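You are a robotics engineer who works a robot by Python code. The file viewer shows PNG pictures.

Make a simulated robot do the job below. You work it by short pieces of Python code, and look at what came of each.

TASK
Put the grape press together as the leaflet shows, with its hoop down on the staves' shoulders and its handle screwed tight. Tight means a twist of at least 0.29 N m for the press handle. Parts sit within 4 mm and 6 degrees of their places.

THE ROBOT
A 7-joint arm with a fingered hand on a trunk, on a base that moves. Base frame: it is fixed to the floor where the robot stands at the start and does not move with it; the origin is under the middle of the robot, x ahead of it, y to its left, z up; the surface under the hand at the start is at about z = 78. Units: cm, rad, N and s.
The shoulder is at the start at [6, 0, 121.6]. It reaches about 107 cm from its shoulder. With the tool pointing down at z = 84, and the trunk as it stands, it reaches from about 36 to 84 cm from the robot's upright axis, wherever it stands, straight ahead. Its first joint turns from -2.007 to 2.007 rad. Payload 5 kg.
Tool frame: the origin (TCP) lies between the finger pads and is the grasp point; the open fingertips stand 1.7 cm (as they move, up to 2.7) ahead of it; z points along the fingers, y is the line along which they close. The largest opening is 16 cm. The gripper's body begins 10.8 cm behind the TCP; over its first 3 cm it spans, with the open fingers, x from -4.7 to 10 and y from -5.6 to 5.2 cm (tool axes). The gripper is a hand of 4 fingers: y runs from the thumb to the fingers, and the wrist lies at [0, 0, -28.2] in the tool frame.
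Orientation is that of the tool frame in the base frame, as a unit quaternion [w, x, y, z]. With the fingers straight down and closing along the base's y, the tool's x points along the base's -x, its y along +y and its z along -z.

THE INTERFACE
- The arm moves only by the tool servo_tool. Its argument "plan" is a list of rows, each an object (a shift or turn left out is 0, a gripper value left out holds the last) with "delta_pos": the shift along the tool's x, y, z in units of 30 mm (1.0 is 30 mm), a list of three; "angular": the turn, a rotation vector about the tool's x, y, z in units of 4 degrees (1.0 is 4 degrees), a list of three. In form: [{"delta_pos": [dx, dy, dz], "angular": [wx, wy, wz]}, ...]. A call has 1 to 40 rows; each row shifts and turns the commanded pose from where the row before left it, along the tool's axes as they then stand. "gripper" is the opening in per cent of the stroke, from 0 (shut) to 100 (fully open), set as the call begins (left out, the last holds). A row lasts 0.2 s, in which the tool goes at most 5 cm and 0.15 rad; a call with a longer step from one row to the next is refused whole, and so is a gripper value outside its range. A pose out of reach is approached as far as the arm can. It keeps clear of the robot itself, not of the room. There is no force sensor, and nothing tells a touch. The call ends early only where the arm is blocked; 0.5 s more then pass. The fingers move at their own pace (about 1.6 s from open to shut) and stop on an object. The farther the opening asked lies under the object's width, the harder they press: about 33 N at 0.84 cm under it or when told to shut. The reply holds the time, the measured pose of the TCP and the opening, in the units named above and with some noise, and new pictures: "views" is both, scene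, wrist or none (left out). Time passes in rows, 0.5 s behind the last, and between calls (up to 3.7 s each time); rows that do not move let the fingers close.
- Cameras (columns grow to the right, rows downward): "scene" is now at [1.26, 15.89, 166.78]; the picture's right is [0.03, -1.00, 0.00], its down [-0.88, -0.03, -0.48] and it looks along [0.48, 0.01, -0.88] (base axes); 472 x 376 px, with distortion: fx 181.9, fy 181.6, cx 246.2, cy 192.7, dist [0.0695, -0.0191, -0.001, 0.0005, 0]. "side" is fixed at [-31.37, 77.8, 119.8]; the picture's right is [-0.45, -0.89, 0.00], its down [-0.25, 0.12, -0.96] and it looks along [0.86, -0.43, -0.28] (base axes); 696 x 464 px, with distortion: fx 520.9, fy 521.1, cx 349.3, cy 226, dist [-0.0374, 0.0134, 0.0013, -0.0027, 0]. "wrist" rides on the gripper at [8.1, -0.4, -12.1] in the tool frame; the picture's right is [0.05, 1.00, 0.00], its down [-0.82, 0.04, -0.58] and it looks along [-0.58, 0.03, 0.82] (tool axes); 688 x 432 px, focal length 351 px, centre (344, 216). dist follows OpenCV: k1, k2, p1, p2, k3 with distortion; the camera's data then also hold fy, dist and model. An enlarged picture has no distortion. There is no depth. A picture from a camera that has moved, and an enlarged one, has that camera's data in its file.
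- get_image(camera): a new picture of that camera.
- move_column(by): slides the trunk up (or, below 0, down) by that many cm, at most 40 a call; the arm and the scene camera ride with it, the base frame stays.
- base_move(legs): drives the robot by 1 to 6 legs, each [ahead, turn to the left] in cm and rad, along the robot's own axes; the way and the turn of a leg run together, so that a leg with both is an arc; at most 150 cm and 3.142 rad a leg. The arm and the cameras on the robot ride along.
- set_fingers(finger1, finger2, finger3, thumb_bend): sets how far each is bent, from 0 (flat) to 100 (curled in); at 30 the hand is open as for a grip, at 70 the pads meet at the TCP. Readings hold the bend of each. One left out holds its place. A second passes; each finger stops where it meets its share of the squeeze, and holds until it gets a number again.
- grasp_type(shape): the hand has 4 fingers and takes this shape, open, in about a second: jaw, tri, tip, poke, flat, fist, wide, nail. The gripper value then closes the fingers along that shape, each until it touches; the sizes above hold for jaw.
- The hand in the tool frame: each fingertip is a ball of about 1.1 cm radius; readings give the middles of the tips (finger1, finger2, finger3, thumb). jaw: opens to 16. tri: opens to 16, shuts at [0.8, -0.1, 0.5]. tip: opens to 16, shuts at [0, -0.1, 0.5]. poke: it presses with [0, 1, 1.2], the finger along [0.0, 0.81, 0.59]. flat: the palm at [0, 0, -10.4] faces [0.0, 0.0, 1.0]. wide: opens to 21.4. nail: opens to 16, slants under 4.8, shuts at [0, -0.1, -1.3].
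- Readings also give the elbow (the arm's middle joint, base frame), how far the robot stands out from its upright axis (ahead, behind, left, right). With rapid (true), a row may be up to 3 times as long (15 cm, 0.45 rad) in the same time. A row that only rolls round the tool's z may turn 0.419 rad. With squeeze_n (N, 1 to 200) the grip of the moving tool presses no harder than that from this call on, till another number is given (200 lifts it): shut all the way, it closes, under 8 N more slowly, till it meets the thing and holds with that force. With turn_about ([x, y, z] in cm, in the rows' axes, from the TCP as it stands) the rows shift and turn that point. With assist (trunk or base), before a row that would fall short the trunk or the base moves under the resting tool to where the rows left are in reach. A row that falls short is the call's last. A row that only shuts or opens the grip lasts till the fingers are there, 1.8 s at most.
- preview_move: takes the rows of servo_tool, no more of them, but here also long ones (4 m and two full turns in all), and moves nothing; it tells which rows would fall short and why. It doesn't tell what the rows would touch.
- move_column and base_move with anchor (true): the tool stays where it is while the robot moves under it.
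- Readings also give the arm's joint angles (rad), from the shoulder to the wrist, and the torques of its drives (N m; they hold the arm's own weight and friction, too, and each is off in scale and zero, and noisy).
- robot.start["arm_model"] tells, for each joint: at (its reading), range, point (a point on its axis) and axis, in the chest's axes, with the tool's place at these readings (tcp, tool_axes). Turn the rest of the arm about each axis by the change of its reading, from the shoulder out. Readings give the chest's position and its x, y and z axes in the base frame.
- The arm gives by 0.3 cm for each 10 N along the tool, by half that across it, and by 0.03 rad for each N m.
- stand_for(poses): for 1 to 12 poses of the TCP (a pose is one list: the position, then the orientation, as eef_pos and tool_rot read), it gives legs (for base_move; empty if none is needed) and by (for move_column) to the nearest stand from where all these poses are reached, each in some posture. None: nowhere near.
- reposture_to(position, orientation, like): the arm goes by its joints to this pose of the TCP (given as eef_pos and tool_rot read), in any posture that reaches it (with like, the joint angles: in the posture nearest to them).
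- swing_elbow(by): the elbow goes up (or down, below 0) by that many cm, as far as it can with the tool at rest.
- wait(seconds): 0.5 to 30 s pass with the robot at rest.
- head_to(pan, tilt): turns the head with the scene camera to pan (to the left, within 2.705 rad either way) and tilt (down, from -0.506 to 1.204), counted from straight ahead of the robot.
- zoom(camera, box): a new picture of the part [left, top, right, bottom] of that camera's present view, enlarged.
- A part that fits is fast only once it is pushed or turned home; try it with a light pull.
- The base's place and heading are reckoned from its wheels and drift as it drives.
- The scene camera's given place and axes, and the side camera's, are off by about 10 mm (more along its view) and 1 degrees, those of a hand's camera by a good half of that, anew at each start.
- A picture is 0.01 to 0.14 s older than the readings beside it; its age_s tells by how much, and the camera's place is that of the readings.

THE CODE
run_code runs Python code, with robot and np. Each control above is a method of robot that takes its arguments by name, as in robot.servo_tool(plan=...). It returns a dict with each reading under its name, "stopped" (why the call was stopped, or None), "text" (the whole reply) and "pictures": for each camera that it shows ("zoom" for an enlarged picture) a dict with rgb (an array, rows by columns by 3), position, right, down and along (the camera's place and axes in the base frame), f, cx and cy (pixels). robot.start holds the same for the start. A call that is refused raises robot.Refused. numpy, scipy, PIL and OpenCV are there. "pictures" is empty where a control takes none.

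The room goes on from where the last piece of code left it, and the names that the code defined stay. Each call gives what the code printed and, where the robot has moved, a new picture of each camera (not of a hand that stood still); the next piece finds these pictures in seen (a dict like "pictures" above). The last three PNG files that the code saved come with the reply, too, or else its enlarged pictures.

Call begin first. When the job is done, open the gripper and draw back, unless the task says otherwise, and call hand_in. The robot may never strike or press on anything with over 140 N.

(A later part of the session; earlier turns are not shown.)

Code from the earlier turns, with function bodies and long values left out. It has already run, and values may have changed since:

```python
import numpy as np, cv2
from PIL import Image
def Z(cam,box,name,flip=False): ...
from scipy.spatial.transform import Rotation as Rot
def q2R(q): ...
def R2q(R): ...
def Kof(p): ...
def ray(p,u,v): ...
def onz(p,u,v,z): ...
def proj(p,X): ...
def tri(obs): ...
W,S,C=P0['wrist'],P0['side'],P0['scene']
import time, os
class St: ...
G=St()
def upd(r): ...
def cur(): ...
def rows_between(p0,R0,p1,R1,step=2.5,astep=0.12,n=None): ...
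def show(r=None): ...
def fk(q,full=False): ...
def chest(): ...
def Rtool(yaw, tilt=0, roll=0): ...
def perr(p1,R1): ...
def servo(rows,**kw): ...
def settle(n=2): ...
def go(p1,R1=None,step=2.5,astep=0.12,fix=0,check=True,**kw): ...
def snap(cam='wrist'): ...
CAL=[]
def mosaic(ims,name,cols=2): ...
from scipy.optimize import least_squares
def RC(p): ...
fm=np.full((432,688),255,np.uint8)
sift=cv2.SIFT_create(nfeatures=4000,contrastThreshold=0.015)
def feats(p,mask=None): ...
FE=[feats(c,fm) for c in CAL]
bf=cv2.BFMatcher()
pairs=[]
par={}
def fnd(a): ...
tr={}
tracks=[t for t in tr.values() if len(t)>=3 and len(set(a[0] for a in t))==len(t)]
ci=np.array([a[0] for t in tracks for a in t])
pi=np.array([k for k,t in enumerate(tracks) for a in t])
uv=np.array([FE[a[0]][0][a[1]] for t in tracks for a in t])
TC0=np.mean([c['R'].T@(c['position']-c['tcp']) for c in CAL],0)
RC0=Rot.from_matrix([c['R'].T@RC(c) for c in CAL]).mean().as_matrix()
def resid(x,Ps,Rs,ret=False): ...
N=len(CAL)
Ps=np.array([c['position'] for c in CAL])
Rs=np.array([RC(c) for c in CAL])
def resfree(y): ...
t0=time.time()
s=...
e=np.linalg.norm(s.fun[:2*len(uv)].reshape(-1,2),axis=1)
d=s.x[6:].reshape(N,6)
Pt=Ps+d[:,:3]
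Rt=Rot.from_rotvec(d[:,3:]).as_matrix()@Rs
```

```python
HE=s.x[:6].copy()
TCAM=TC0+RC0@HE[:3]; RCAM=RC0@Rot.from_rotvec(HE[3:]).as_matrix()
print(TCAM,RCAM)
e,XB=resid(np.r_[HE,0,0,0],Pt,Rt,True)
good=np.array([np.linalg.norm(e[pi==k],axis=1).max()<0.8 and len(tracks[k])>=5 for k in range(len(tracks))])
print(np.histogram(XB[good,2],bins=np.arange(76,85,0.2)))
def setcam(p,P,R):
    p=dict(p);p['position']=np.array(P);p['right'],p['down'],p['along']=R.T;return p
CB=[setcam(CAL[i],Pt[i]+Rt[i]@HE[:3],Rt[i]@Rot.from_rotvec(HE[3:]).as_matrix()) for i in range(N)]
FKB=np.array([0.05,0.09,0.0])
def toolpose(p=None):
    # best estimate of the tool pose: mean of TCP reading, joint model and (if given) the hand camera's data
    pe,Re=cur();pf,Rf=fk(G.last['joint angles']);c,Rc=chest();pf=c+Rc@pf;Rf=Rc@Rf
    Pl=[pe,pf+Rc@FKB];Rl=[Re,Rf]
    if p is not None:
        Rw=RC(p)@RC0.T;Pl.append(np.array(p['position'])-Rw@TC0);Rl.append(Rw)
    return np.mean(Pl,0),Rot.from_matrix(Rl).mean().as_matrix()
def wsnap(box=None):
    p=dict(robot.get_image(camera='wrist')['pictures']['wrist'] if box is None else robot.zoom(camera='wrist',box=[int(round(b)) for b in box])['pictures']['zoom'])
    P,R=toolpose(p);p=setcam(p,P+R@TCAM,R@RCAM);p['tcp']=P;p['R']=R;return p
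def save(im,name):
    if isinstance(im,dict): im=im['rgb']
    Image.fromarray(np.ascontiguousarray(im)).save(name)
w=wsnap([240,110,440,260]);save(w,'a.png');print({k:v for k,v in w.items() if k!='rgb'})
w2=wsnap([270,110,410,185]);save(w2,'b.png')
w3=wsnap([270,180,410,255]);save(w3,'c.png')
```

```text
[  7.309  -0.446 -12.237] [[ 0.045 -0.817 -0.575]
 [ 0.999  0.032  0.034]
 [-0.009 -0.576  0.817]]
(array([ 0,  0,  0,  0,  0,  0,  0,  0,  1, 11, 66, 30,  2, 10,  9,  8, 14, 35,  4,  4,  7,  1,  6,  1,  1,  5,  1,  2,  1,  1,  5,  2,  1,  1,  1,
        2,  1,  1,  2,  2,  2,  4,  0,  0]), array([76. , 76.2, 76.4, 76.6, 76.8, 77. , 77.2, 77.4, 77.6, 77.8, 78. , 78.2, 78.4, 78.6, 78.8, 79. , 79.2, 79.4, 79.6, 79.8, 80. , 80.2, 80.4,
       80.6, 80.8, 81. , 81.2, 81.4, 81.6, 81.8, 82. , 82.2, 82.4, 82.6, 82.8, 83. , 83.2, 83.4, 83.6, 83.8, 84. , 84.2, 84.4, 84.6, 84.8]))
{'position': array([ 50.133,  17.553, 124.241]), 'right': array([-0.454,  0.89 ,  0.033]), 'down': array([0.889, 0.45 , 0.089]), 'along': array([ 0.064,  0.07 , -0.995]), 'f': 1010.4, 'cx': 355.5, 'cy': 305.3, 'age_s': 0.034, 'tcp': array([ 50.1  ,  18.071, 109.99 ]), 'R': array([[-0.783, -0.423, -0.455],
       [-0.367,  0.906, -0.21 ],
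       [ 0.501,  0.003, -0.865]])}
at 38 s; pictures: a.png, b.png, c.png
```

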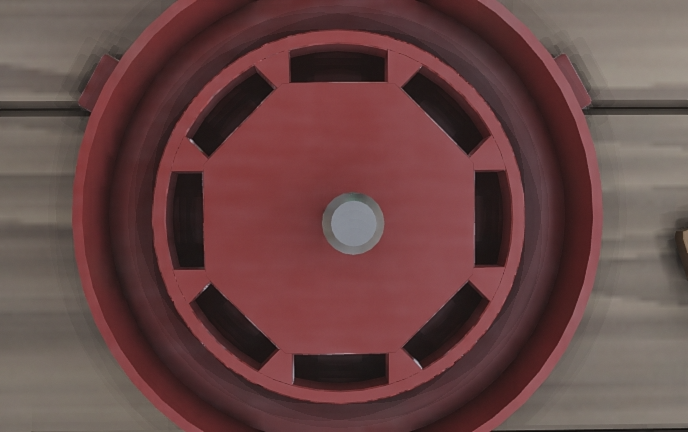

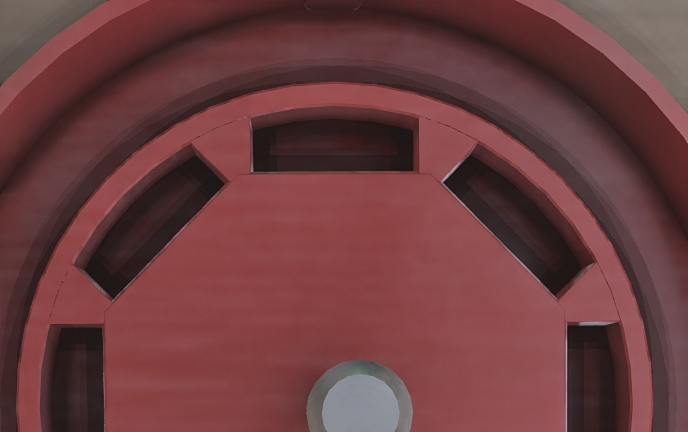

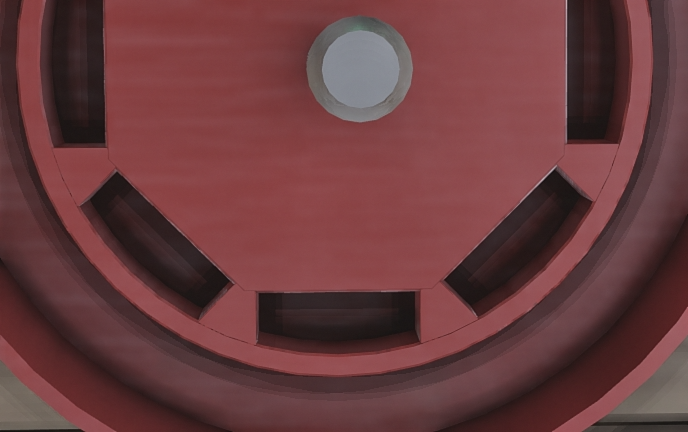

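```python
from scipy.ndimage import map_coordinates, gaussian_filter
def seg(a,b,n=8,m=0.1):
    a=np.array(a,float);b=np.array(b,float);t=np.linspace(m,1-m,n)[:,None];d=(b-a)/np.linalg.norm(b-a)
    return np.c_[a+t*(b-a),np.tile(d,(n,1))]
def arc(c,r,a0=0,a1=2*np.pi,n=48,R=np.eye(3)):
    t=a0+(np.arange(n)+0.5)/n*(a1-a0)
    return np.c_[np.array(c)+r*np.c_[np.cos(t),np.sin(t),0*t]@R.T,np.c_[-np.sin(t),np.cos(t),0*t]@R.T]
def xf(M,R,t): return np.c_[M[:,:3]@R.T+t,M[:,3:]@R.T]
def Rz(a): return Rot.from_euler('z',a,degrees=True).as_matrix()
def edgefind(p,M,rng,mask=None,thr=2.0,sig=0.8):
    key='_g%s'%sig
    if key not in p: p[key]=gaussian_filter(p['rgb'].astype(float),(sig,sig,0))
    g=p[key];u=proj(p,M[:,:3]);t=proj(p,M[:,:3]+0.01*M[:,3:])-u;t/=np.linalg.norm(t,axis=1)[:,None]+1e-12;n=np.c_[-t[:,1],t[:,0]]
    ss=np.arange(-rng-1,rng+1.01,0.25);prof=0
    for o in (-1.5,0,1.5):
        xy=u[:,None,:]+ss[None,:,None]*n[:,None,:]+o*t[:,None,:]
        prof=prof+np.stack([map_coordinates(g[:,:,c],[xy[:,:,1],xy[:,:,0]],order=1,mode='nearest') for c in range(3)],2)/3
    gr=np.linalg.norm(prof[:,4:]-prof[:,:-4],axis=2);s2=ss[2:-2]
    k=np.argmax(gr*np.exp(-0.5*(s2/(rng*1.0))**2),1);ok=(k>1)&(k<len(s2)-2)&(gr[np.arange(len(k)),k]>thr)
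    H,W_=g.shape[:2];ok&=(u[:,0]>3)&(u[:,0]<W_-4)&(u[:,1]>3)&(u[:,1]<H-4)
    if mask is not None: ok&=mask[np.clip(u[:,1].astype(int),0,H-1),np.clip(u[:,0].astype(int),0,W_-1)]>0
    return u+s2[k][:,None]*n,n,ok
def edgefit(model,x0,pics,rngs=(6,4,2.5,2),free=None,masks=None,prior=None,perpic=False,thr=2.0,verbose=True,sig=0.8):
    x=np.array(x0,float);free=list(range(len(x))) if free is None else free
    mod=(lambda x,i:model(x,i)) if perpic else (lambda x,i:model(x))
    for rg in rngs:
        E=[edgefind(p,mod(x,i),rg,None if masks is None else masks[i],thr,sig) for i,p in enumerate(pics)]
        def f(y):
            z=x.copy();z[free]=y;M=None if perpic else mod(z,0)
            r=[(((proj(p,(mod(z,i) if perpic else M)[:,:3])-e[0])*e[1]).sum(1))[e[2]] for i,(p,e) in enumerate(zip(pics,E))]
            if prior is not None: r.append(prior(z))
            return np.concatenate(r)
        s=least_squares(f,x[free],loss='cauchy',f_scale=max(0.5,rg/4),diff_step=None);x[free]=s.x
    if verbose: print('fit n',len(s.fun),'of',sum(len(e[2]) for e in E),'med',round(float(np.median(abs(s.fun))),2),'inl',round(float(np.mean(abs(s.fun)<1)),2))
    return x
def draw(p,M,col=(0,255,0),im=None,sc=1):
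    if im is None: im=cv2.resize(p['rgb'],None,fx=sc,fy=sc,interpolation=cv2.INTER_CUBIC) if sc!=1 else p['rgb'].copy()
    for u in proj(p,np.atleast_2d(M)[:,:3]):
        u=(u+0.5)*sc-0.5
        if abs(u).max()<5000: cv2.circle(im,(int(round(u[0]*16)),int(round(u[1]*16))),14,col,-1,cv2.LINE_AA,4)
    return im
def pressmodel(x):
    cx,cy,z,th,a,hw,ro,rr,rim,zr=x[:10];L=[]
    xo=np.sqrt(ro**2-hw**2);al=np.arcsin(hw/ro)*0.85
    one=np.r_[seg([a,-hw,0],[a,hw,0],6),seg([a,hw,0],[xo,hw,0],3,.25),seg([a,-hw,0],[xo,-hw,0],3,.25),arc([0,0,0],ro,-al,al,6)]
    for k in range(8): L.append(xf(one,Rz(th+45*k),[cx,cy,z]))
    L.append(arc([cx,cy,z],rr));L.append(arc([cx,cy,zr],rim))
    return np.concatenate(L)
# initial values from the top view
Xs=[onz(w,*q,83.0) for q in [(340,82),(341,353),(205,220),(475,220),(290,82),(387,82),(340,43),(340,30),(340,402)]]
print(np.array(Xs));c0=(Xs[2]+Xs[3])/2;print(c0,np.linalg.norm(Xs[0]-Xs[1])/2,np.linalg.norm(Xs[4]-Xs[5])/2,np.linalg.norm(Xs[6]-c0),np.linalg.norm(Xs[7]-Xs[8])/2,np.degrees(np.arctan2(*(Xs[1]-Xs[0])[1::-1])))
print(np.linalg.norm(onz(w,72,220,83)-onz(w,603,220,83))/2)
print('rod top',tri([(CB[1],346,141),(CB[2],340,172),(CB[3],360,127),(CB[4],373,113),(CB[5],376,165),(CB[6],322,110)]))
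print('spindle foot',tri([(CB[0],442,72),(CB[4],361,57),(CB[5],359,147),(CB[1],343,117)]))
```

```text
[[45.05  15.796 83.   ]
 [54.819 20.81  83.   ]
 [52.46  13.431 83.   ]
 [47.47  23.214 83.   ]
 [45.97  14.013 83.   ]
 [44.183 17.477 83.   ]
 [43.68  15.099 83.   ]
 [43.225 14.867 83.   ]
 [56.658 21.699 83.   ]]
[49.965 18.323 83.   ] 5.490285273166248 1.9490133800566996 7.064168478455293 7.535295533309708 27.171469701118372
10.798367456212523
rod top (array([ 50.034,  18.224, 101.522]), [0.018981389140744605, 0.05583404079631064, 0.10843870336843814, 0.06223419318716201, 0.02235818471189222, 0.0913920582170443])
spindle foot (array([49.72 , 18.136, 84.89 ]), [0.15640300166518462, 0.22350082124143103, 0.11122987176397182, 0.10597754480088709])
at 38 s; pictures: none, as the robot has not moved
```

```python
PM=edgefit(pressmodel,[49.97,18.3,83.0,27.2,5.49,1.95,6.95,7.53,10.8,83],CB,masks=[fm]*N,rngs=(3,2.5,2,1.5))
print(PM)
PM2=edgefit(pressmodel,PM,[w,w2,w3],free=[0,1,3,4,5,6,7,8],rngs=(6,4,2.5,2));print(PM2)
mosaic([draw(w,pressmodel(PM2)),draw(CB[4],pressmodel(PM),sc=3)[0:432,800:1488],draw(CB[0],pressmodel(PM),sc=3)[0:432,1000:1688],draw(CB[8],pressmodel(PM),sc=1)],'a.png')
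```

```text
fit n 2642 of 3840 med 0.12 inl 0.99
[49.955 18.194 83.713 27.411  5.431  1.915  6.913  7.447 10.17  83.771]
fit n 434 of 720 med 0.19 inl 0.95
[49.97  18.253 83.713 27.352  5.427  1.949  6.904  7.448 10.182 83.771]
at 38 s; pictures: a.png
```

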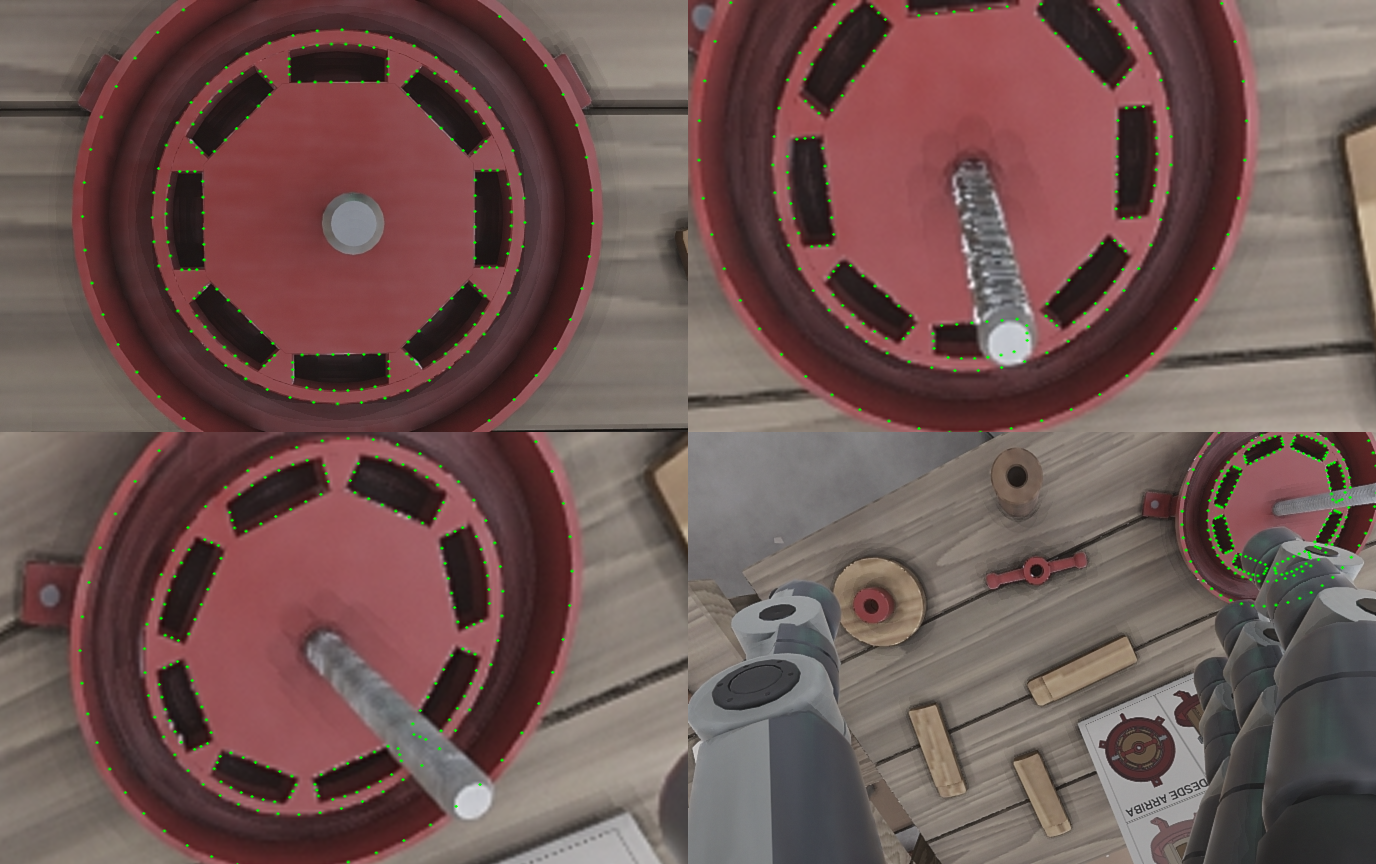

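```python
def wzoom(X,size):
    # enlarged wrist picture round the point X, about 'size' cm high
    P,R=toolpose();p=setcam({'f':350.8,'cx':344.,'cy':216.},P+R@TCAM,R@RCAM)
    u=proj(p,X)[0];dist=(np.array(X)-p['position'])@p['along'];h=min(216,max(36,size/2*350.8/dist));wd=h*688/432
    u=np.array([np.clip(u[0],wd,688-wd),np.clip(u[1],h,432-h)])
    return wsnap([u[0]-wd,u[1]-h,u[0]+wd,u[1]+h])
PLs=[];SLs=[];HDs=[];ST6=[]
go([56,0,110],Rtool(10,25))
for pos,yaw,tilt in [([60,-17,100],0,25),([57,-21,100],-30,0),([62,-7,100],20,30)]:
    go(pos,Rtool(yaw,tilt));settle()
    PLs.append(wzoom([60.5,-25.5,80],13));SLs.append(wzoom([49.5,-9.5,85],12));HDs.append(wzoom([57,-7.3,79],9));ST6.append(wzoom([69,-.5,79],13))
mosaic([p['rgb'] for p in PLs+SLs],'a.png',3);mosaic([p['rgb'] for p in HDs+ST6],'b.png',3)
```

```text
at 48 s; pictures: scene, wrist, side
```

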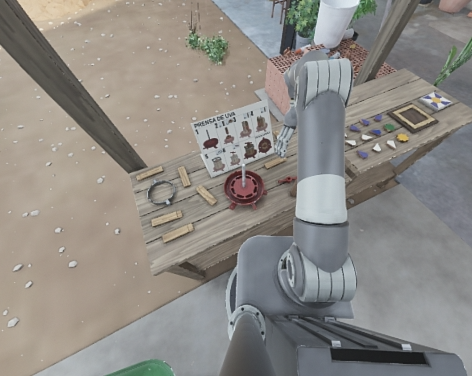

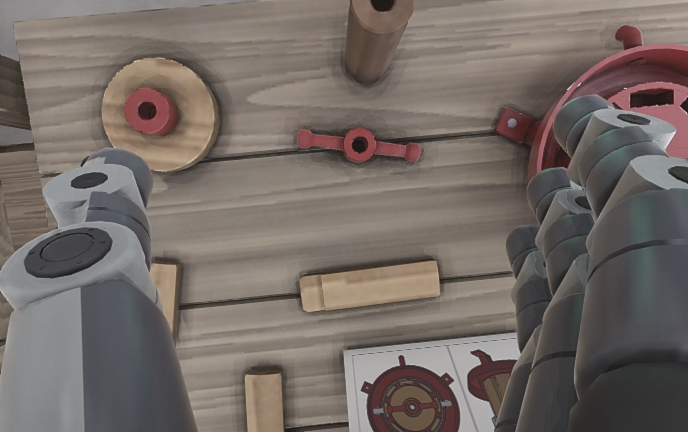

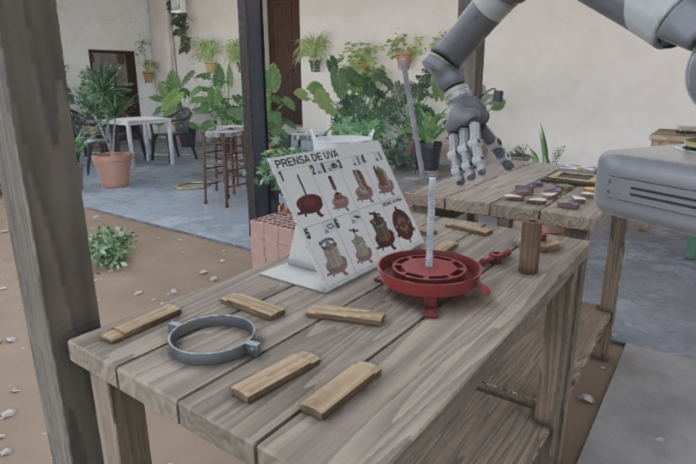

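View /workdir/runs/start0/a.png

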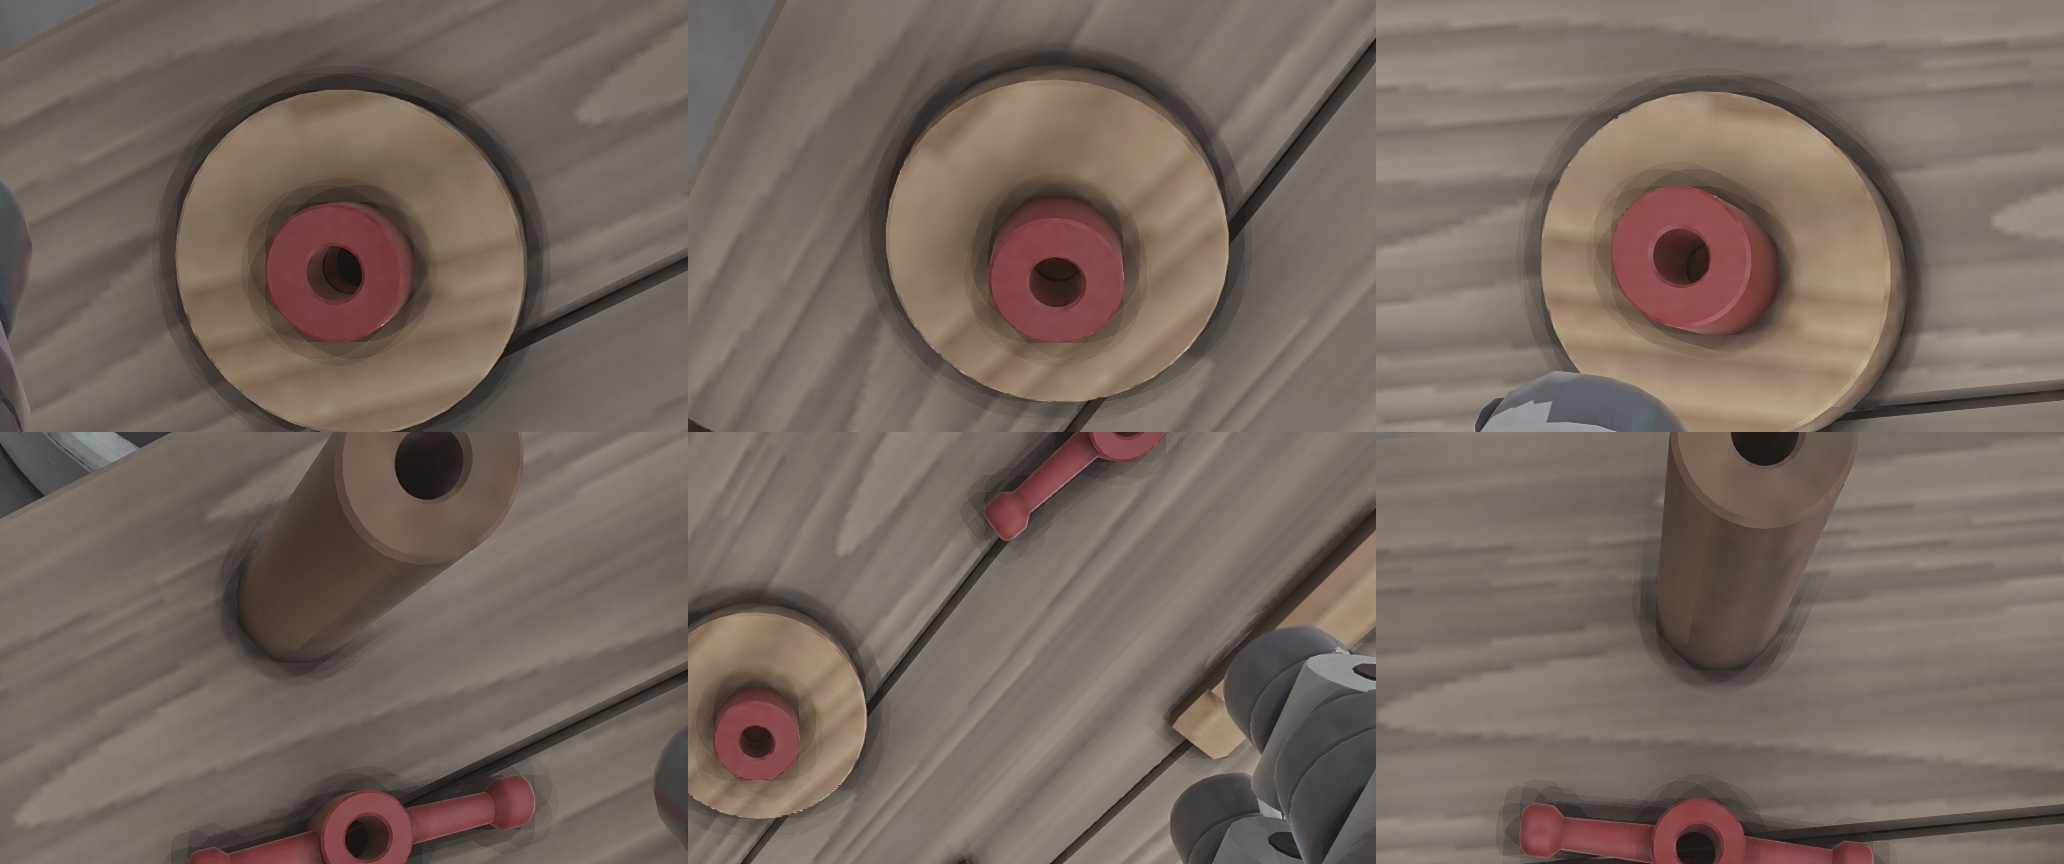

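View /workdir/runs/start0/b.png

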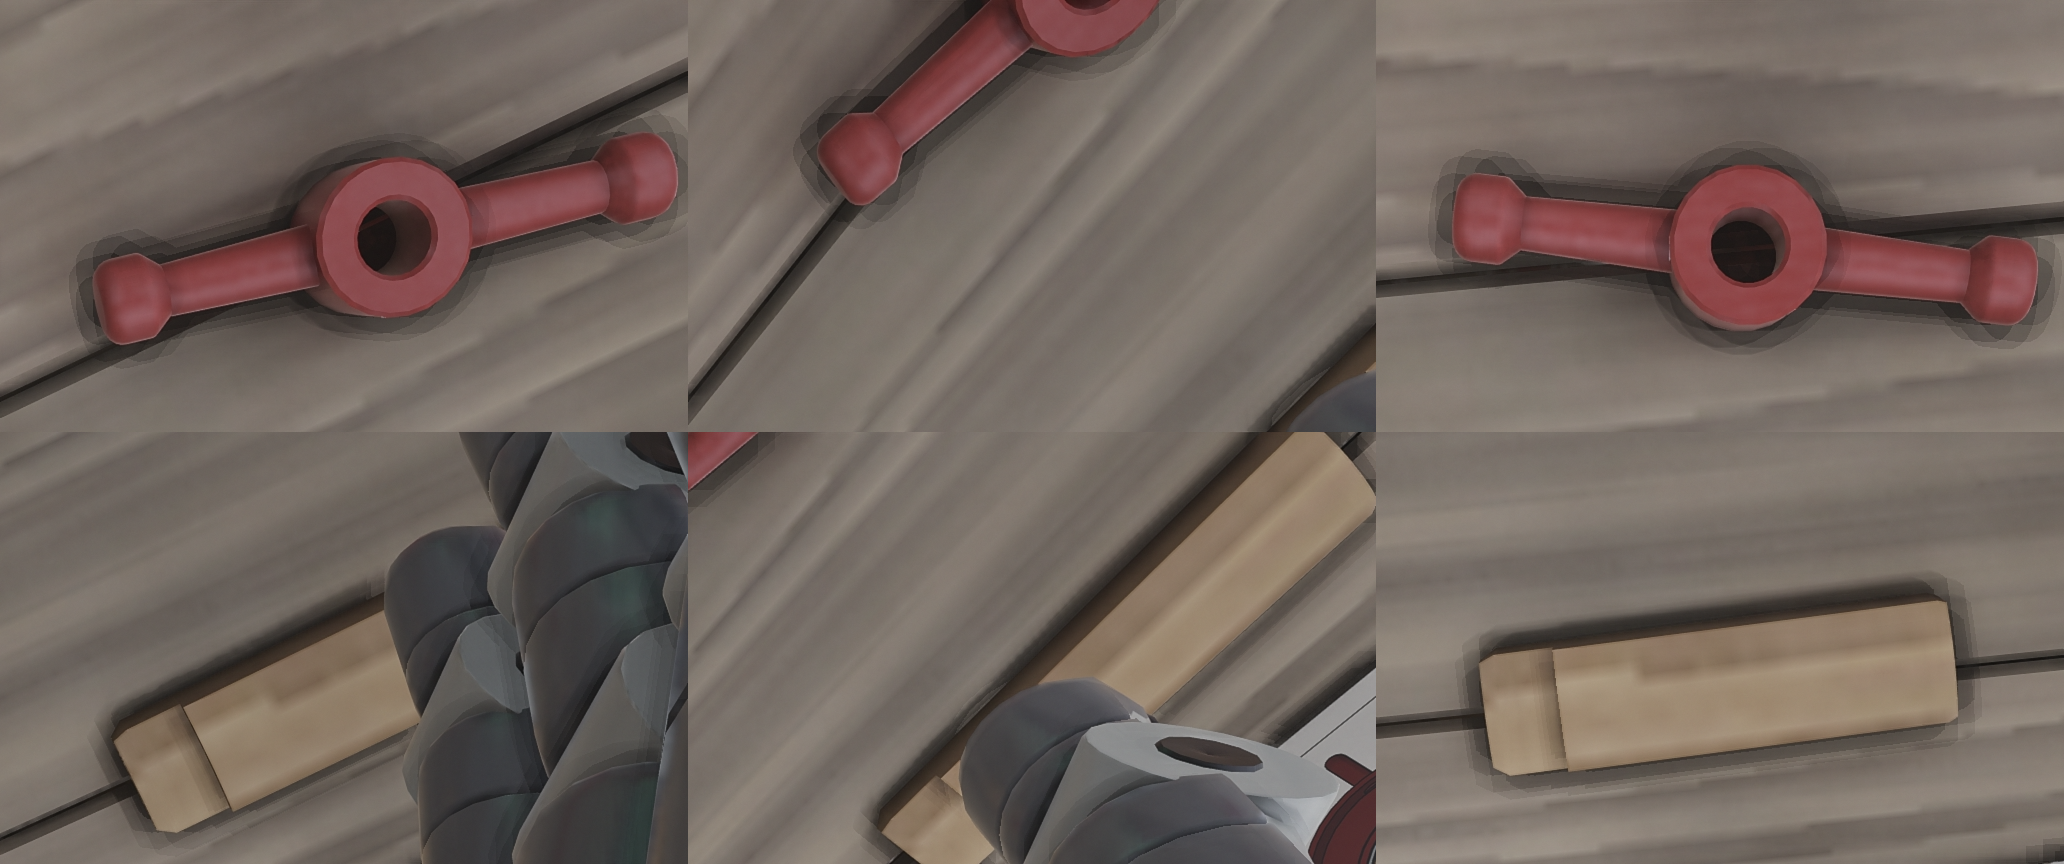

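```python
ZT=78.1
Xp,e=tri([(PLs[0],335,273),(PLs[1],369,282),(PLs[2],305,257)]);print('plate hub top',Xp,e)
def plate_m(x): return np.r_[arc(x[:3],x[3],n=24),arc(x[:3],x[4],n=36),arc([x[0],x[1],x[5]],x[6])]
PLx=edgefit(plate_m,[*Xp,0.75,1.8,79.7,5.0],PLs,rngs=(10,6,4,3));print(PLx)
Xh,e=tri([(HDs[0],394,236),(HDs[2],373,245),(CB[8],349,139),(CB[1],161,167)]);print('handle top',Xh,e)
def ring_m(x): return np.r_[arc(x[:3],x[3],n=24),arc(x[:3],x[4],n=36)]
HDx=edgefit(ring_m,[*Xh,0.75,1.5],[HDs[0],HDs[2]],rngs=(10,6,4,3));print(HDx)
a=onz(HDs[2],77,215,79.1);b=onz(HDs[2],661,282,79.1);print('handle ends',a,b,np.linalg.norm(a-b),np.degrees(np.arctan2(*(b-a)[1::-1])),'knob',np.linalg.norm(onz(HDs[2],120,174,79.1)-onz(HDs[2],112,264,79.1)),'arm',np.linalg.norm(onz(HDs[2],220,203,79.1)-onz(HDs[2],215,261,79.1)))
Xs,e=tri([(SLs[0],433,30),(CB[8],329,43),(CB[1],77,106),(CB[6],194,270)]);print('sleeve top',Xs,e)
SLx=edgefit(ring_m,[*Xs,0.85,2.1],[SLs[0],SLs[2],CB[8],CB[1],CB[6]],rngs=(4,3,2));print(SLx)
p=ST6[2]
for q in [(105,230),(113,335),(118,222),(132,343),(177,217),(192,338),(571,170),(582,285),(562,167),(573,290)]: print(q,onz(p,*q,79.0))
mosaic([draw(PLs[0],plate_m(PLx)),draw(PLs[2],plate_m(PLx)),draw(HDs[2],ring_m(HDx)),draw(SLs[0],ring_m(SLx))],'a.png')
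```

```text
plate hub top [ 62.026 -25.412  81.761] [0.017273538293276543, 0.08133578547107549, 0.06479901557595256]
fit n 288 of 324 med 0.89 inl 0.53
[ 62.03  -25.443  81.667   0.794   1.989  79.635   5.3  ]
handle top [57.479 -6.504 79.912] [0.08647522192139118, 0.16030785382431034, 0.028419940910460708, 0.2204168159913595]
fit n 118 of 120 med 0.75 inl 0.63
[57.429 -6.578 80.313  0.807  1.543]
handle ends [ 58.991 -12.484  79.1  ] [55.66  -0.675 79.1  ] 12.269561106326602 105.74853864860808 knob 1.8457039520052458 arm 1.1920779479482082
sleeve top [49.245 -8.99  89.961] [0.06454729792116676, 0.046065491613050166, 0.015522264989998182, 0.04448501126338877]
fit n 225 of 300 med 0.39 inl 0.88
[49.263 -8.985 90.034  0.851  2.129]
(105, 230) [72.044 -7.128 79.   ]
(113, 335) [74.983 -5.719 79.   ]
(118, 222) [71.672 -6.855 79.   ]
(132, 343) [75.005 -5.092 79.   ]
(177, 217) [70.877 -5.266 79.   ]
(192, 338) [74.195 -3.457 79.   ]
(571, 170) [65.145  5.262 79.   ]
(582, 285) [68.296  6.997 79.   ]
(562, 167) [65.161  4.971 79.   ]
(573, 290) [68.541  6.802 79.   ]
at 48 s; pictures: a.png
```

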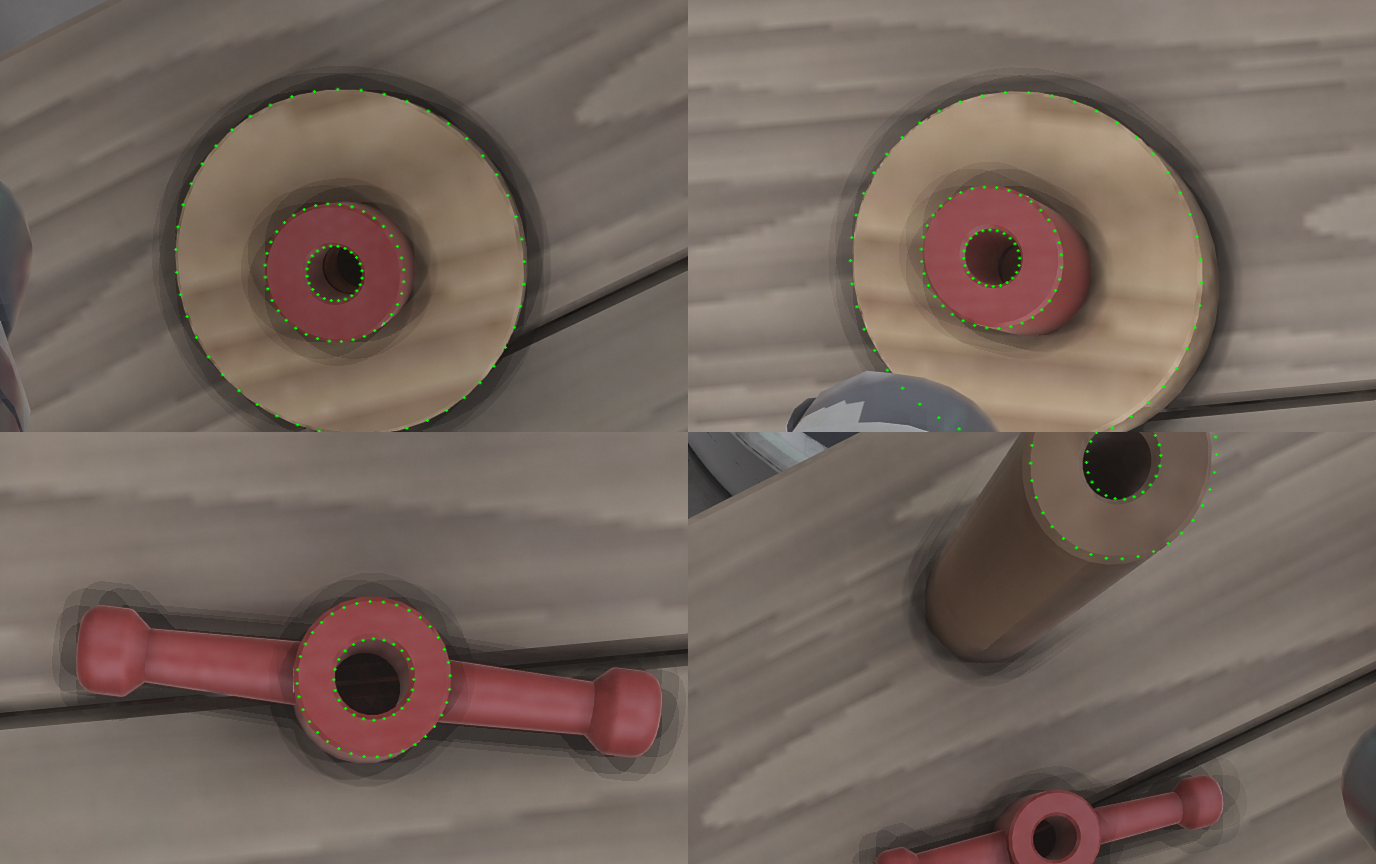

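```python
go([56,0,112],Rtool(10,10))
go([40,42,108],Rtool(62,0));settle()
ims=[]
def sidezoom(X,size,cam=None):
    u=proj(S if cam is None else cam,X)[0];d=(np.array(X)-S['position'])@S['along'];h=max(38.7,size/2*521/d);wd=h*1.5
    u=np.array([np.clip(u[0],wd,696-wd),np.clip(u[1],h,464-h)])
    return dict(robot.zoom(camera='side',box=[int(round(b)) for b in (u[0]-wd,u[1]-h,u[0]+wd,u[1]+h)])['pictures']['zoom'])
def grip(g,n=1,**kw):
    return upd(robot.servo_tool(plan=[{'delta_pos':[0,0,0]}]*n,gripper=g,**kw))
def hand(): print(G.last['shape'],'w',G.last['width'],'bend',G.last['bend'],G.last['fingertips'])
for sh in ['jaw','tip','nail','tri']:
    upd(robot.grasp_type(shape=sh));hand()
    for g in (50,30,22,8):
        grip(g);hand()
        if g==22: ims.append(sidezoom([40,42,115],24)['rgb'])
mosaic(ims,'a.png')
```

```text
jaw w 15.99 bend [30.0, 30.0, 30.0, 30.0] [[2.99, 9.09, 0.59], [0.0, 9.02, 0.64], [-2.92, 9.0, 0.61], [-0.01, -9.21, 0.35]]
jaw w 7.94 bend [50.0, 50.0, 50.0, 50.0] [[2.99, 4.94, 0.63], [0.0, 5.1, 0.6], [-2.99, 5.01, 0.58], [-0.06, -5.15, 0.43]]
jaw w 4.4 bend [59.0, 59.0, 59.0, 59.0] [[3.06, 3.26, 0.69], [0.01, 3.28, 0.68], [-3.0, 3.24, 0.63], [-0.02, -3.39, 0.45]]
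jaw w 3.45 bend [61.0, 61.0, 61.0, 62.0] [[3.01, 3.01, 0.59], [-0.09, 2.84, 0.57], [-3.02, 2.89, 0.62], [0.08, -2.86, 0.47]]
jaw w 1.24 bend [67.0, 67.0, 67.0, 66.0] [[2.94, 1.68, 0.66], [0.02, 1.73, 0.63], [-3.04, 1.71, 0.73], [0.0, -1.89, 0.38]]
tip w 16.0 bend [7.0, 30.0, 7.0, 31.0] [[3.12, 11.7, -0.76], [0.02, 8.97, 0.69], [-2.97, 11.7, -0.74], [0.02, -8.89, 0.56]]
tip w 7.97 bend [4.0, 50.0, 4.0, 50.0] [[3.03, 11.98, -1.19], [-0.01, 4.96, 0.62], [-3.0, 11.96, -1.1], [-0.01, -5.24, 0.4]]
tip w 4.76 bend [3.0, 59.0, 3.0, 58.0] [[2.89, 12.19, -1.12], [0.02, 3.26, 0.6], [-3.0, 12.21, -1.23], [0.03, -3.66, 0.33]]
tip w 3.33 bend [4.0, 63.0, 4.0, 62.0] [[2.97, 11.95, -1.09], [-0.03, 2.41, 0.61], [-3.01, 12.07, -1.09], [-0.01, -2.76, 0.28]]
tip w 1.09 bend [3.0, 69.0, 3.0, 67.0] [[3.03, 12.23, -1.12], [0.01, 1.38, 0.48], [-2.99, 12.16, -1.26], [0.02, -1.65, 0.3]]
nail w 16.0 bend [3.0, 30.0, 3.0, 31.0] [[3.03, 12.23, -1.12], [-0.01, 8.88, 0.61], [-2.99, 12.16, -1.26], [0.07, -9.02, 0.51]]
nail w 8.0 bend [2.0, 51.0, 2.0, 49.0] [[3.04, 12.46, -1.55], [0.0, 4.87, 0.61], [-3.04, 12.49, -1.52], [0.02, -5.5, 0.39]]
nail w 4.78 bend [2.0, 63.0, 2.0, 47.0] [[3.04, 12.46, -1.55], [-0.06, 3.32, -1.21], [-2.97, 12.4, -1.46], [-0.02, -3.66, -1.2]]
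nail w 3.52 bend [4.0, 67.0, 4.0, 51.0] [[3.01, 12.1, -1.1], [0.01, 2.7, -1.29], [-3.04, 12.12, -1.12], [-0.01, -3.07, -1.46]]
nail w 1.05 bend [2.0, 73.0, 2.0, 58.0] [[2.91, 12.28, -1.31], [0.02, 1.49, -1.19], [-3.02, 12.23, -1.25], [0.03, -1.77, -1.45]]
tri w 15.9 bend [29.0, 31.0, 1.0, 32.0] [[2.99, 9.21, 0.61], [0.0, 8.87, 0.73], [-3.03, 12.52, -1.48], [-0.07, -8.9, 0.54]]
tri w 8.02 bend [51.0, 51.0, 2.0, 49.0] [[3.02, 4.97, 0.66], [-0.01, 5.06, 0.65], [-3.0, 12.35, -1.5], [-0.03, -5.33, 0.39]]
tri w 4.75 bend [59.0, 59.0, 1.0, 58.0] [[3.01, 3.38, 0.59], [-0.12, 3.41, 0.62], [-3.0, 12.35, -1.5], [0.01, -3.59, 0.41]]
tri w 3.61 bend [61.0, 61.0, 2.0, 61.0] [[3.03, 2.74, 0.68], [0.08, 2.78, 0.62], [-3.02, 12.36, -1.44], [-0.05, -3.07, 0.48]]
tri w 1.41 bend [67.0, 67.0, 2.0, 66.0] [[2.98, 1.76, 0.6], [-0.04, 1.65, 0.59], [-2.95, 12.26, -1.33], [0.02, -1.88, 0.45]]
at 83 s; pictures: scene, wrist, side, a.png
```

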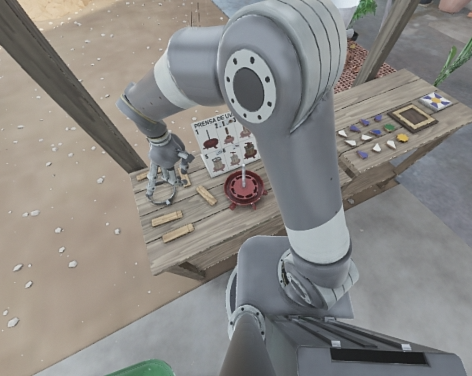

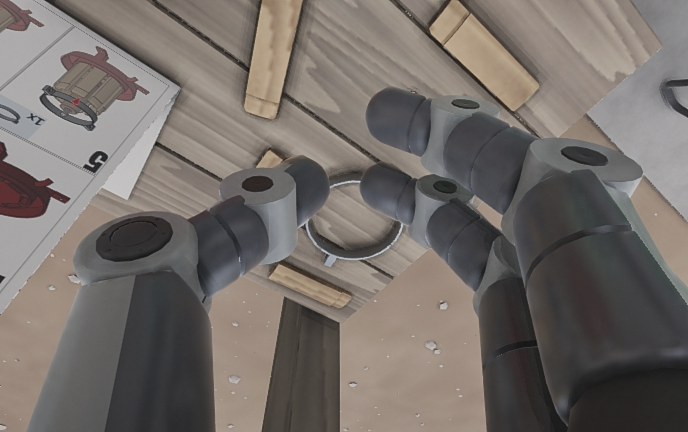

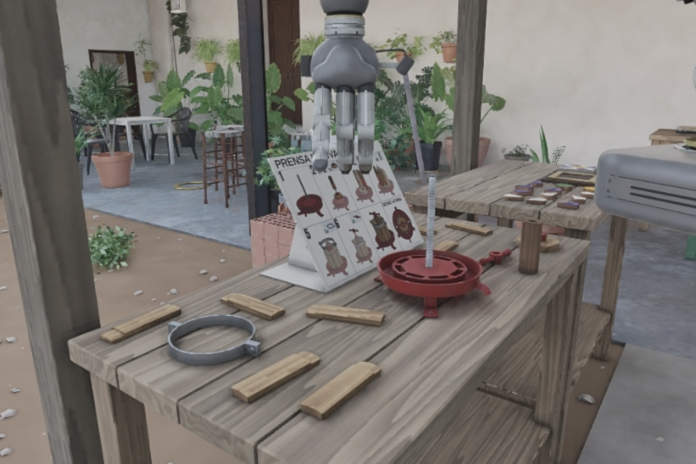

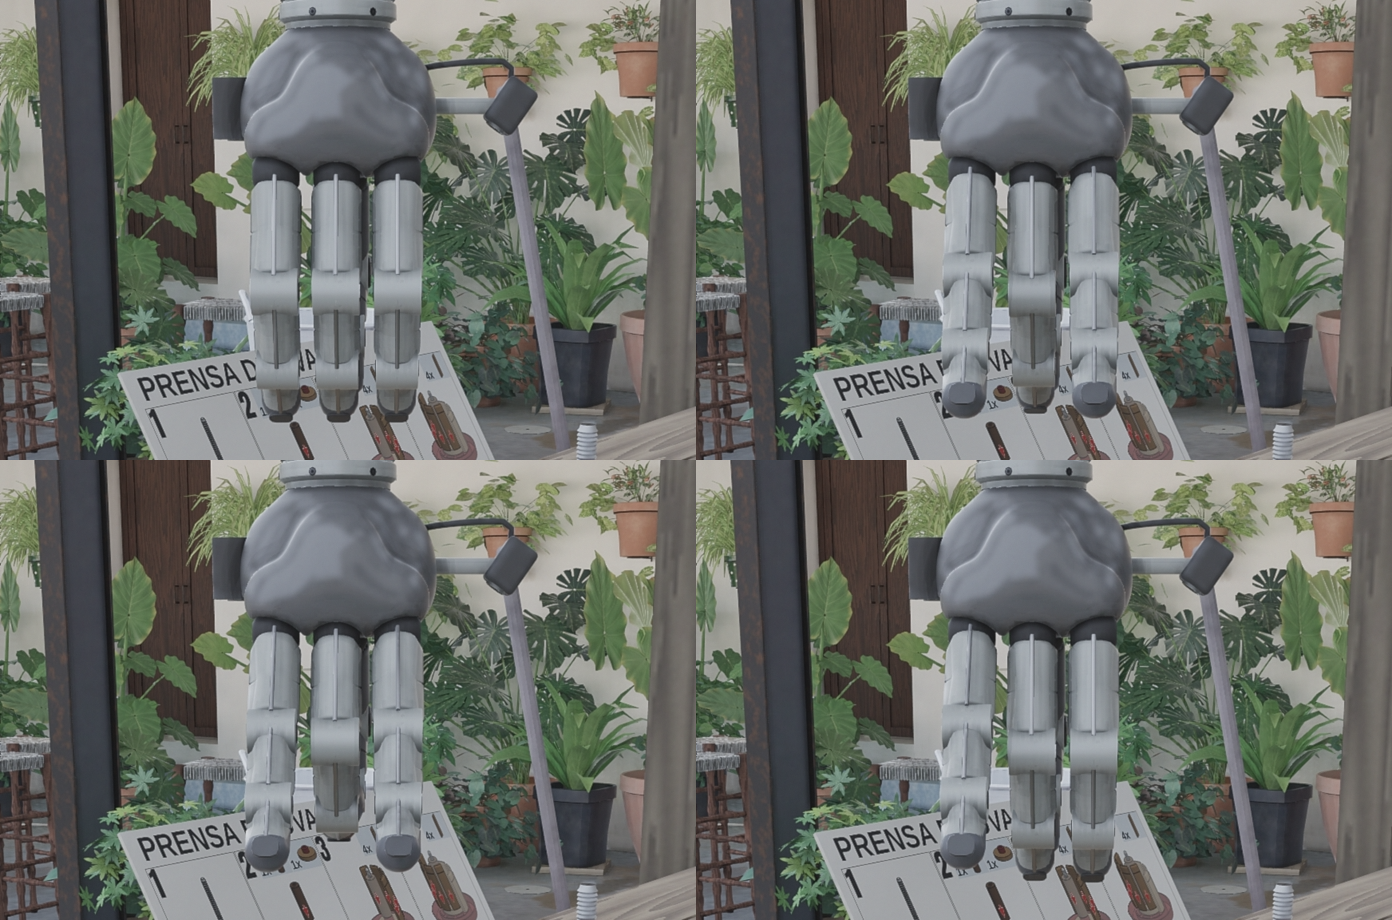

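```python
go([36,44,108],Rtool(-26,0));settle()
ims=[]
for sh in ['tip','nail']:
    upd(robot.grasp_type(shape=sh));grip(22);hand();ims.append(sidezoom([36,44,113],19)['rgb'])
upd(robot.grasp_type(shape='tip'));grip(22)
for b in (0,80,90,100):
    upd(robot.set_fingers(finger1=b,finger3=b));hand()
ims.append(sidezoom([36,44,113],19)['rgb'])
for b in (70,60,55):
    upd(robot.set_fingers(finger2=b,thumb_bend=b));hand()
ims.append(sidezoom([36,44,113],19)['rgb'])
mosaic(ims,'a.png')
```

```text
tip w 3.65 bend [2.0, 61.0, 6.0, 61.0] [[2.99, 12.35, -1.31], [0.05, 2.77, 0.61], [-3.05, 11.8, -0.95], [0.05, -2.95, 0.38]]
nail w 3.61 bend [1.0, 66.0, 2.0, 51.0] [[2.98, 12.48, -1.55], [0.01, 2.79, -1.16], [-2.97, 12.3, -1.29], [-0.01, -3.12, -1.38]]
fingers w 14.28 bend [1.0, 61.0, 0.0, 61.0] [[3.02, 12.43, -1.45], [0.02, 2.84, 0.62], [-3.01, 12.59, -1.78], [0.01, -2.93, 0.39]]
fingers w 9.09 bend [38.0, 61.0, 39.0, 61.0] [[2.96, 7.08, 1.45], [0.02, 2.84, 0.62], [-2.96, 7.04, 1.34], [0.01, -2.93, 0.39]]
fingers w 3.64 bend [68.0, 61.0, 71.0, 61.0] [[3.01, 0.96, 1.14], [0.02, 2.84, 0.62], [-3.1, 0.65, 0.49], [0.01, -2.93, 0.39]]
fingers w 2.05 bend [82.0, 61.0, 87.0, 61.0] [[2.87, -1.83, -0.92], [0.02, 2.84, 0.62], [-3.0, -2.41, -2.18], [0.01, -2.93, 0.39]]
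fingers w 3.34 bend [91.0, 70.0, 98.0, 71.0] [[2.97, -2.6, -3.06], [0.06, 1.13, 0.58], [-2.97, -2.69, -4.64], [0.06, -1.21, 0.43]]
fingers w 4.22 bend [100.0, 60.0, 100.0, 61.0] [[3.0, -2.45, -5.14], [-0.04, 3.02, 0.57], [-2.97, -2.49, -5.26], [0.05, -2.47, -0.4]]
fingers w 4.29 bend [100.0, 55.0, 100.0, 46.0] [[3.0, -2.45, -5.14], [0.07, 4.03, 0.73], [-2.97, -2.49, -5.26], [-0.04, -3.18, -0.29]]
at 106 s; pictures: scene, wrist, side, a.png
```

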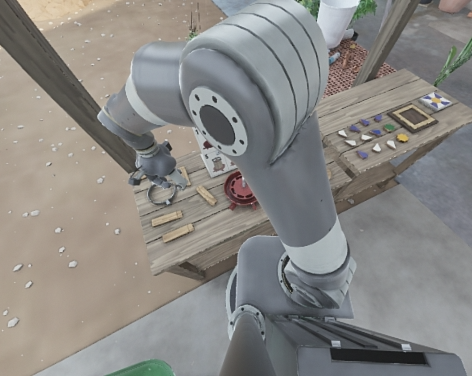

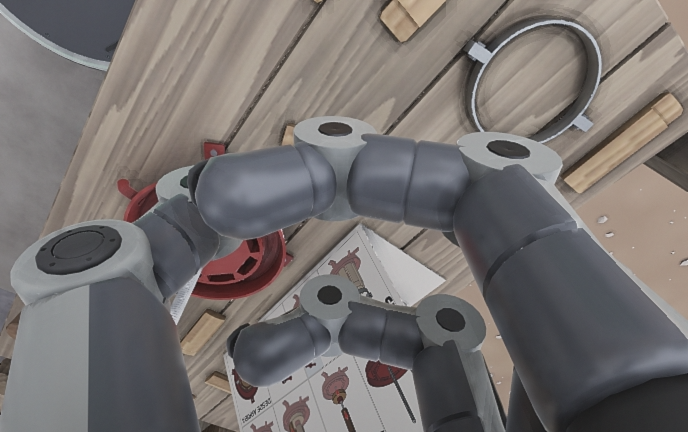

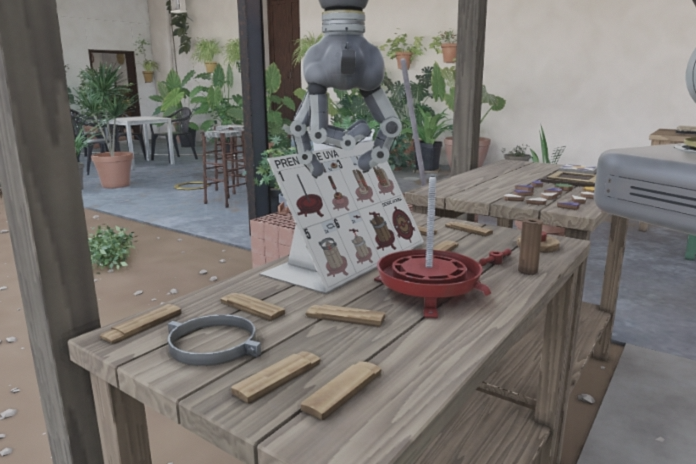

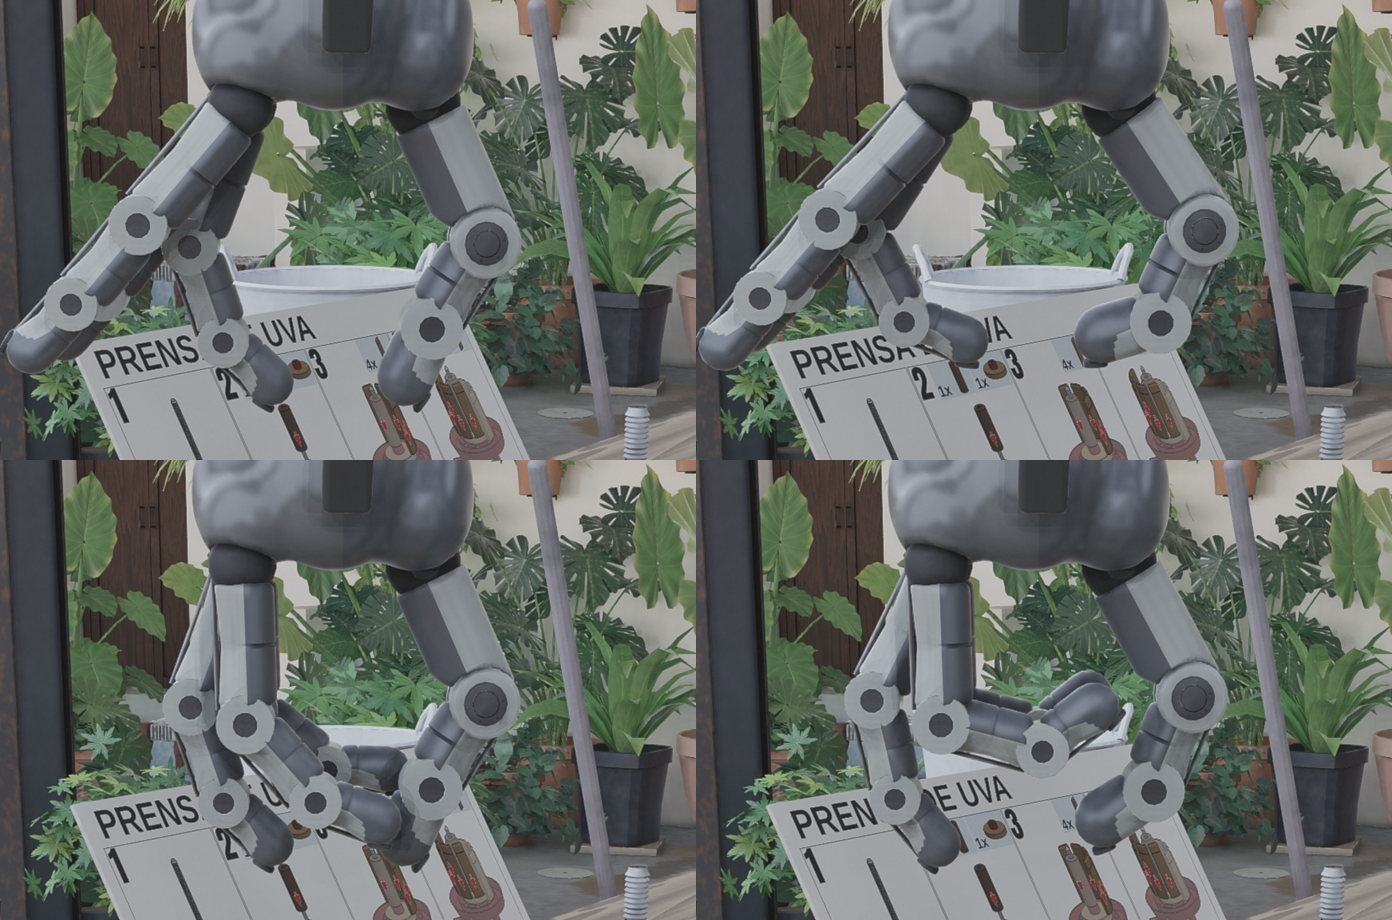

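```python
upd(robot.grasp_type(shape='tip'));grip(50);hand()
go([42,36,113],Rtool(0,0));go([56,-5,113],Rtool(-10,-10))
AXP=np.array([49.96,18.2]);ZP=83.71;TH0=27.4
sz1=sidezoom([50,18,90],26);sz2=sidezoom([55,-14,83],20);sz3=sidezoom([50,18,83],15)
def gp(X,R,off=(0,-0.12,0.48),**kw):
    return go(np.array(X,float)-R@np.array(off),R,**kw)
def tp():
    return toolpose(robot.get_image(camera='wrist')['pictures']['wrist'])
def fine(X,R,off=(0,-0.12,0.48),n=3,tol=0.06,atol=0.2,verbose=True):
    tgt=np.array(X,float)-R@np.array(off)
    for i in range(n+1):
        P,Rm=tp();e=tgt-P;a=np.degrees(Rot.from_matrix(R@Rm.T).as_rotvec())
        if (np.linalg.norm(e)<tol and np.linalg.norm(a)<atol) or i==n: break
        servo(rows_between(P,Rm,tgt,R)+[{'delta_pos':[0,0,0]}]*2)
    if verbose: print('fine',i,e,a)
    return e,a
Rpl=Rtool(-22,-40)
gp([62.03,-25.44,100],Rpl);gp([62.03,-25.44,88],Rpl);fine([62.03,-25.44,88],Rpl);show()
save(sz1,'a.png');save(sz2,'b.png');save(sz3,'c.png')
```

```text
tip w 7.92 bend [3.0, 50.0, 1.0, 50.0] [[2.92, 12.23, -1.31], [-0.01, 4.97, 0.61], [-2.92, 12.57, -1.53], [-0.02, -5.34, 0.36]]
fine 3 [ 0.024 -0.123 -0.013] [-0.179 -0.424 -0.193]
{'t': 121.7, 'eef_pos': [61.74, -25.22, 88.34], 'tool_rot': [0.332, 0.177, 0.924, -0.063], 'width': 8.0, 'joint angles': [0.719, 0.78, 0.305, 2.129, 0.342, -0.511, -1.859], 'stopped': None}
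at 122 s; pictures: scene, wrist, side, a.png, b.png, c.png
```

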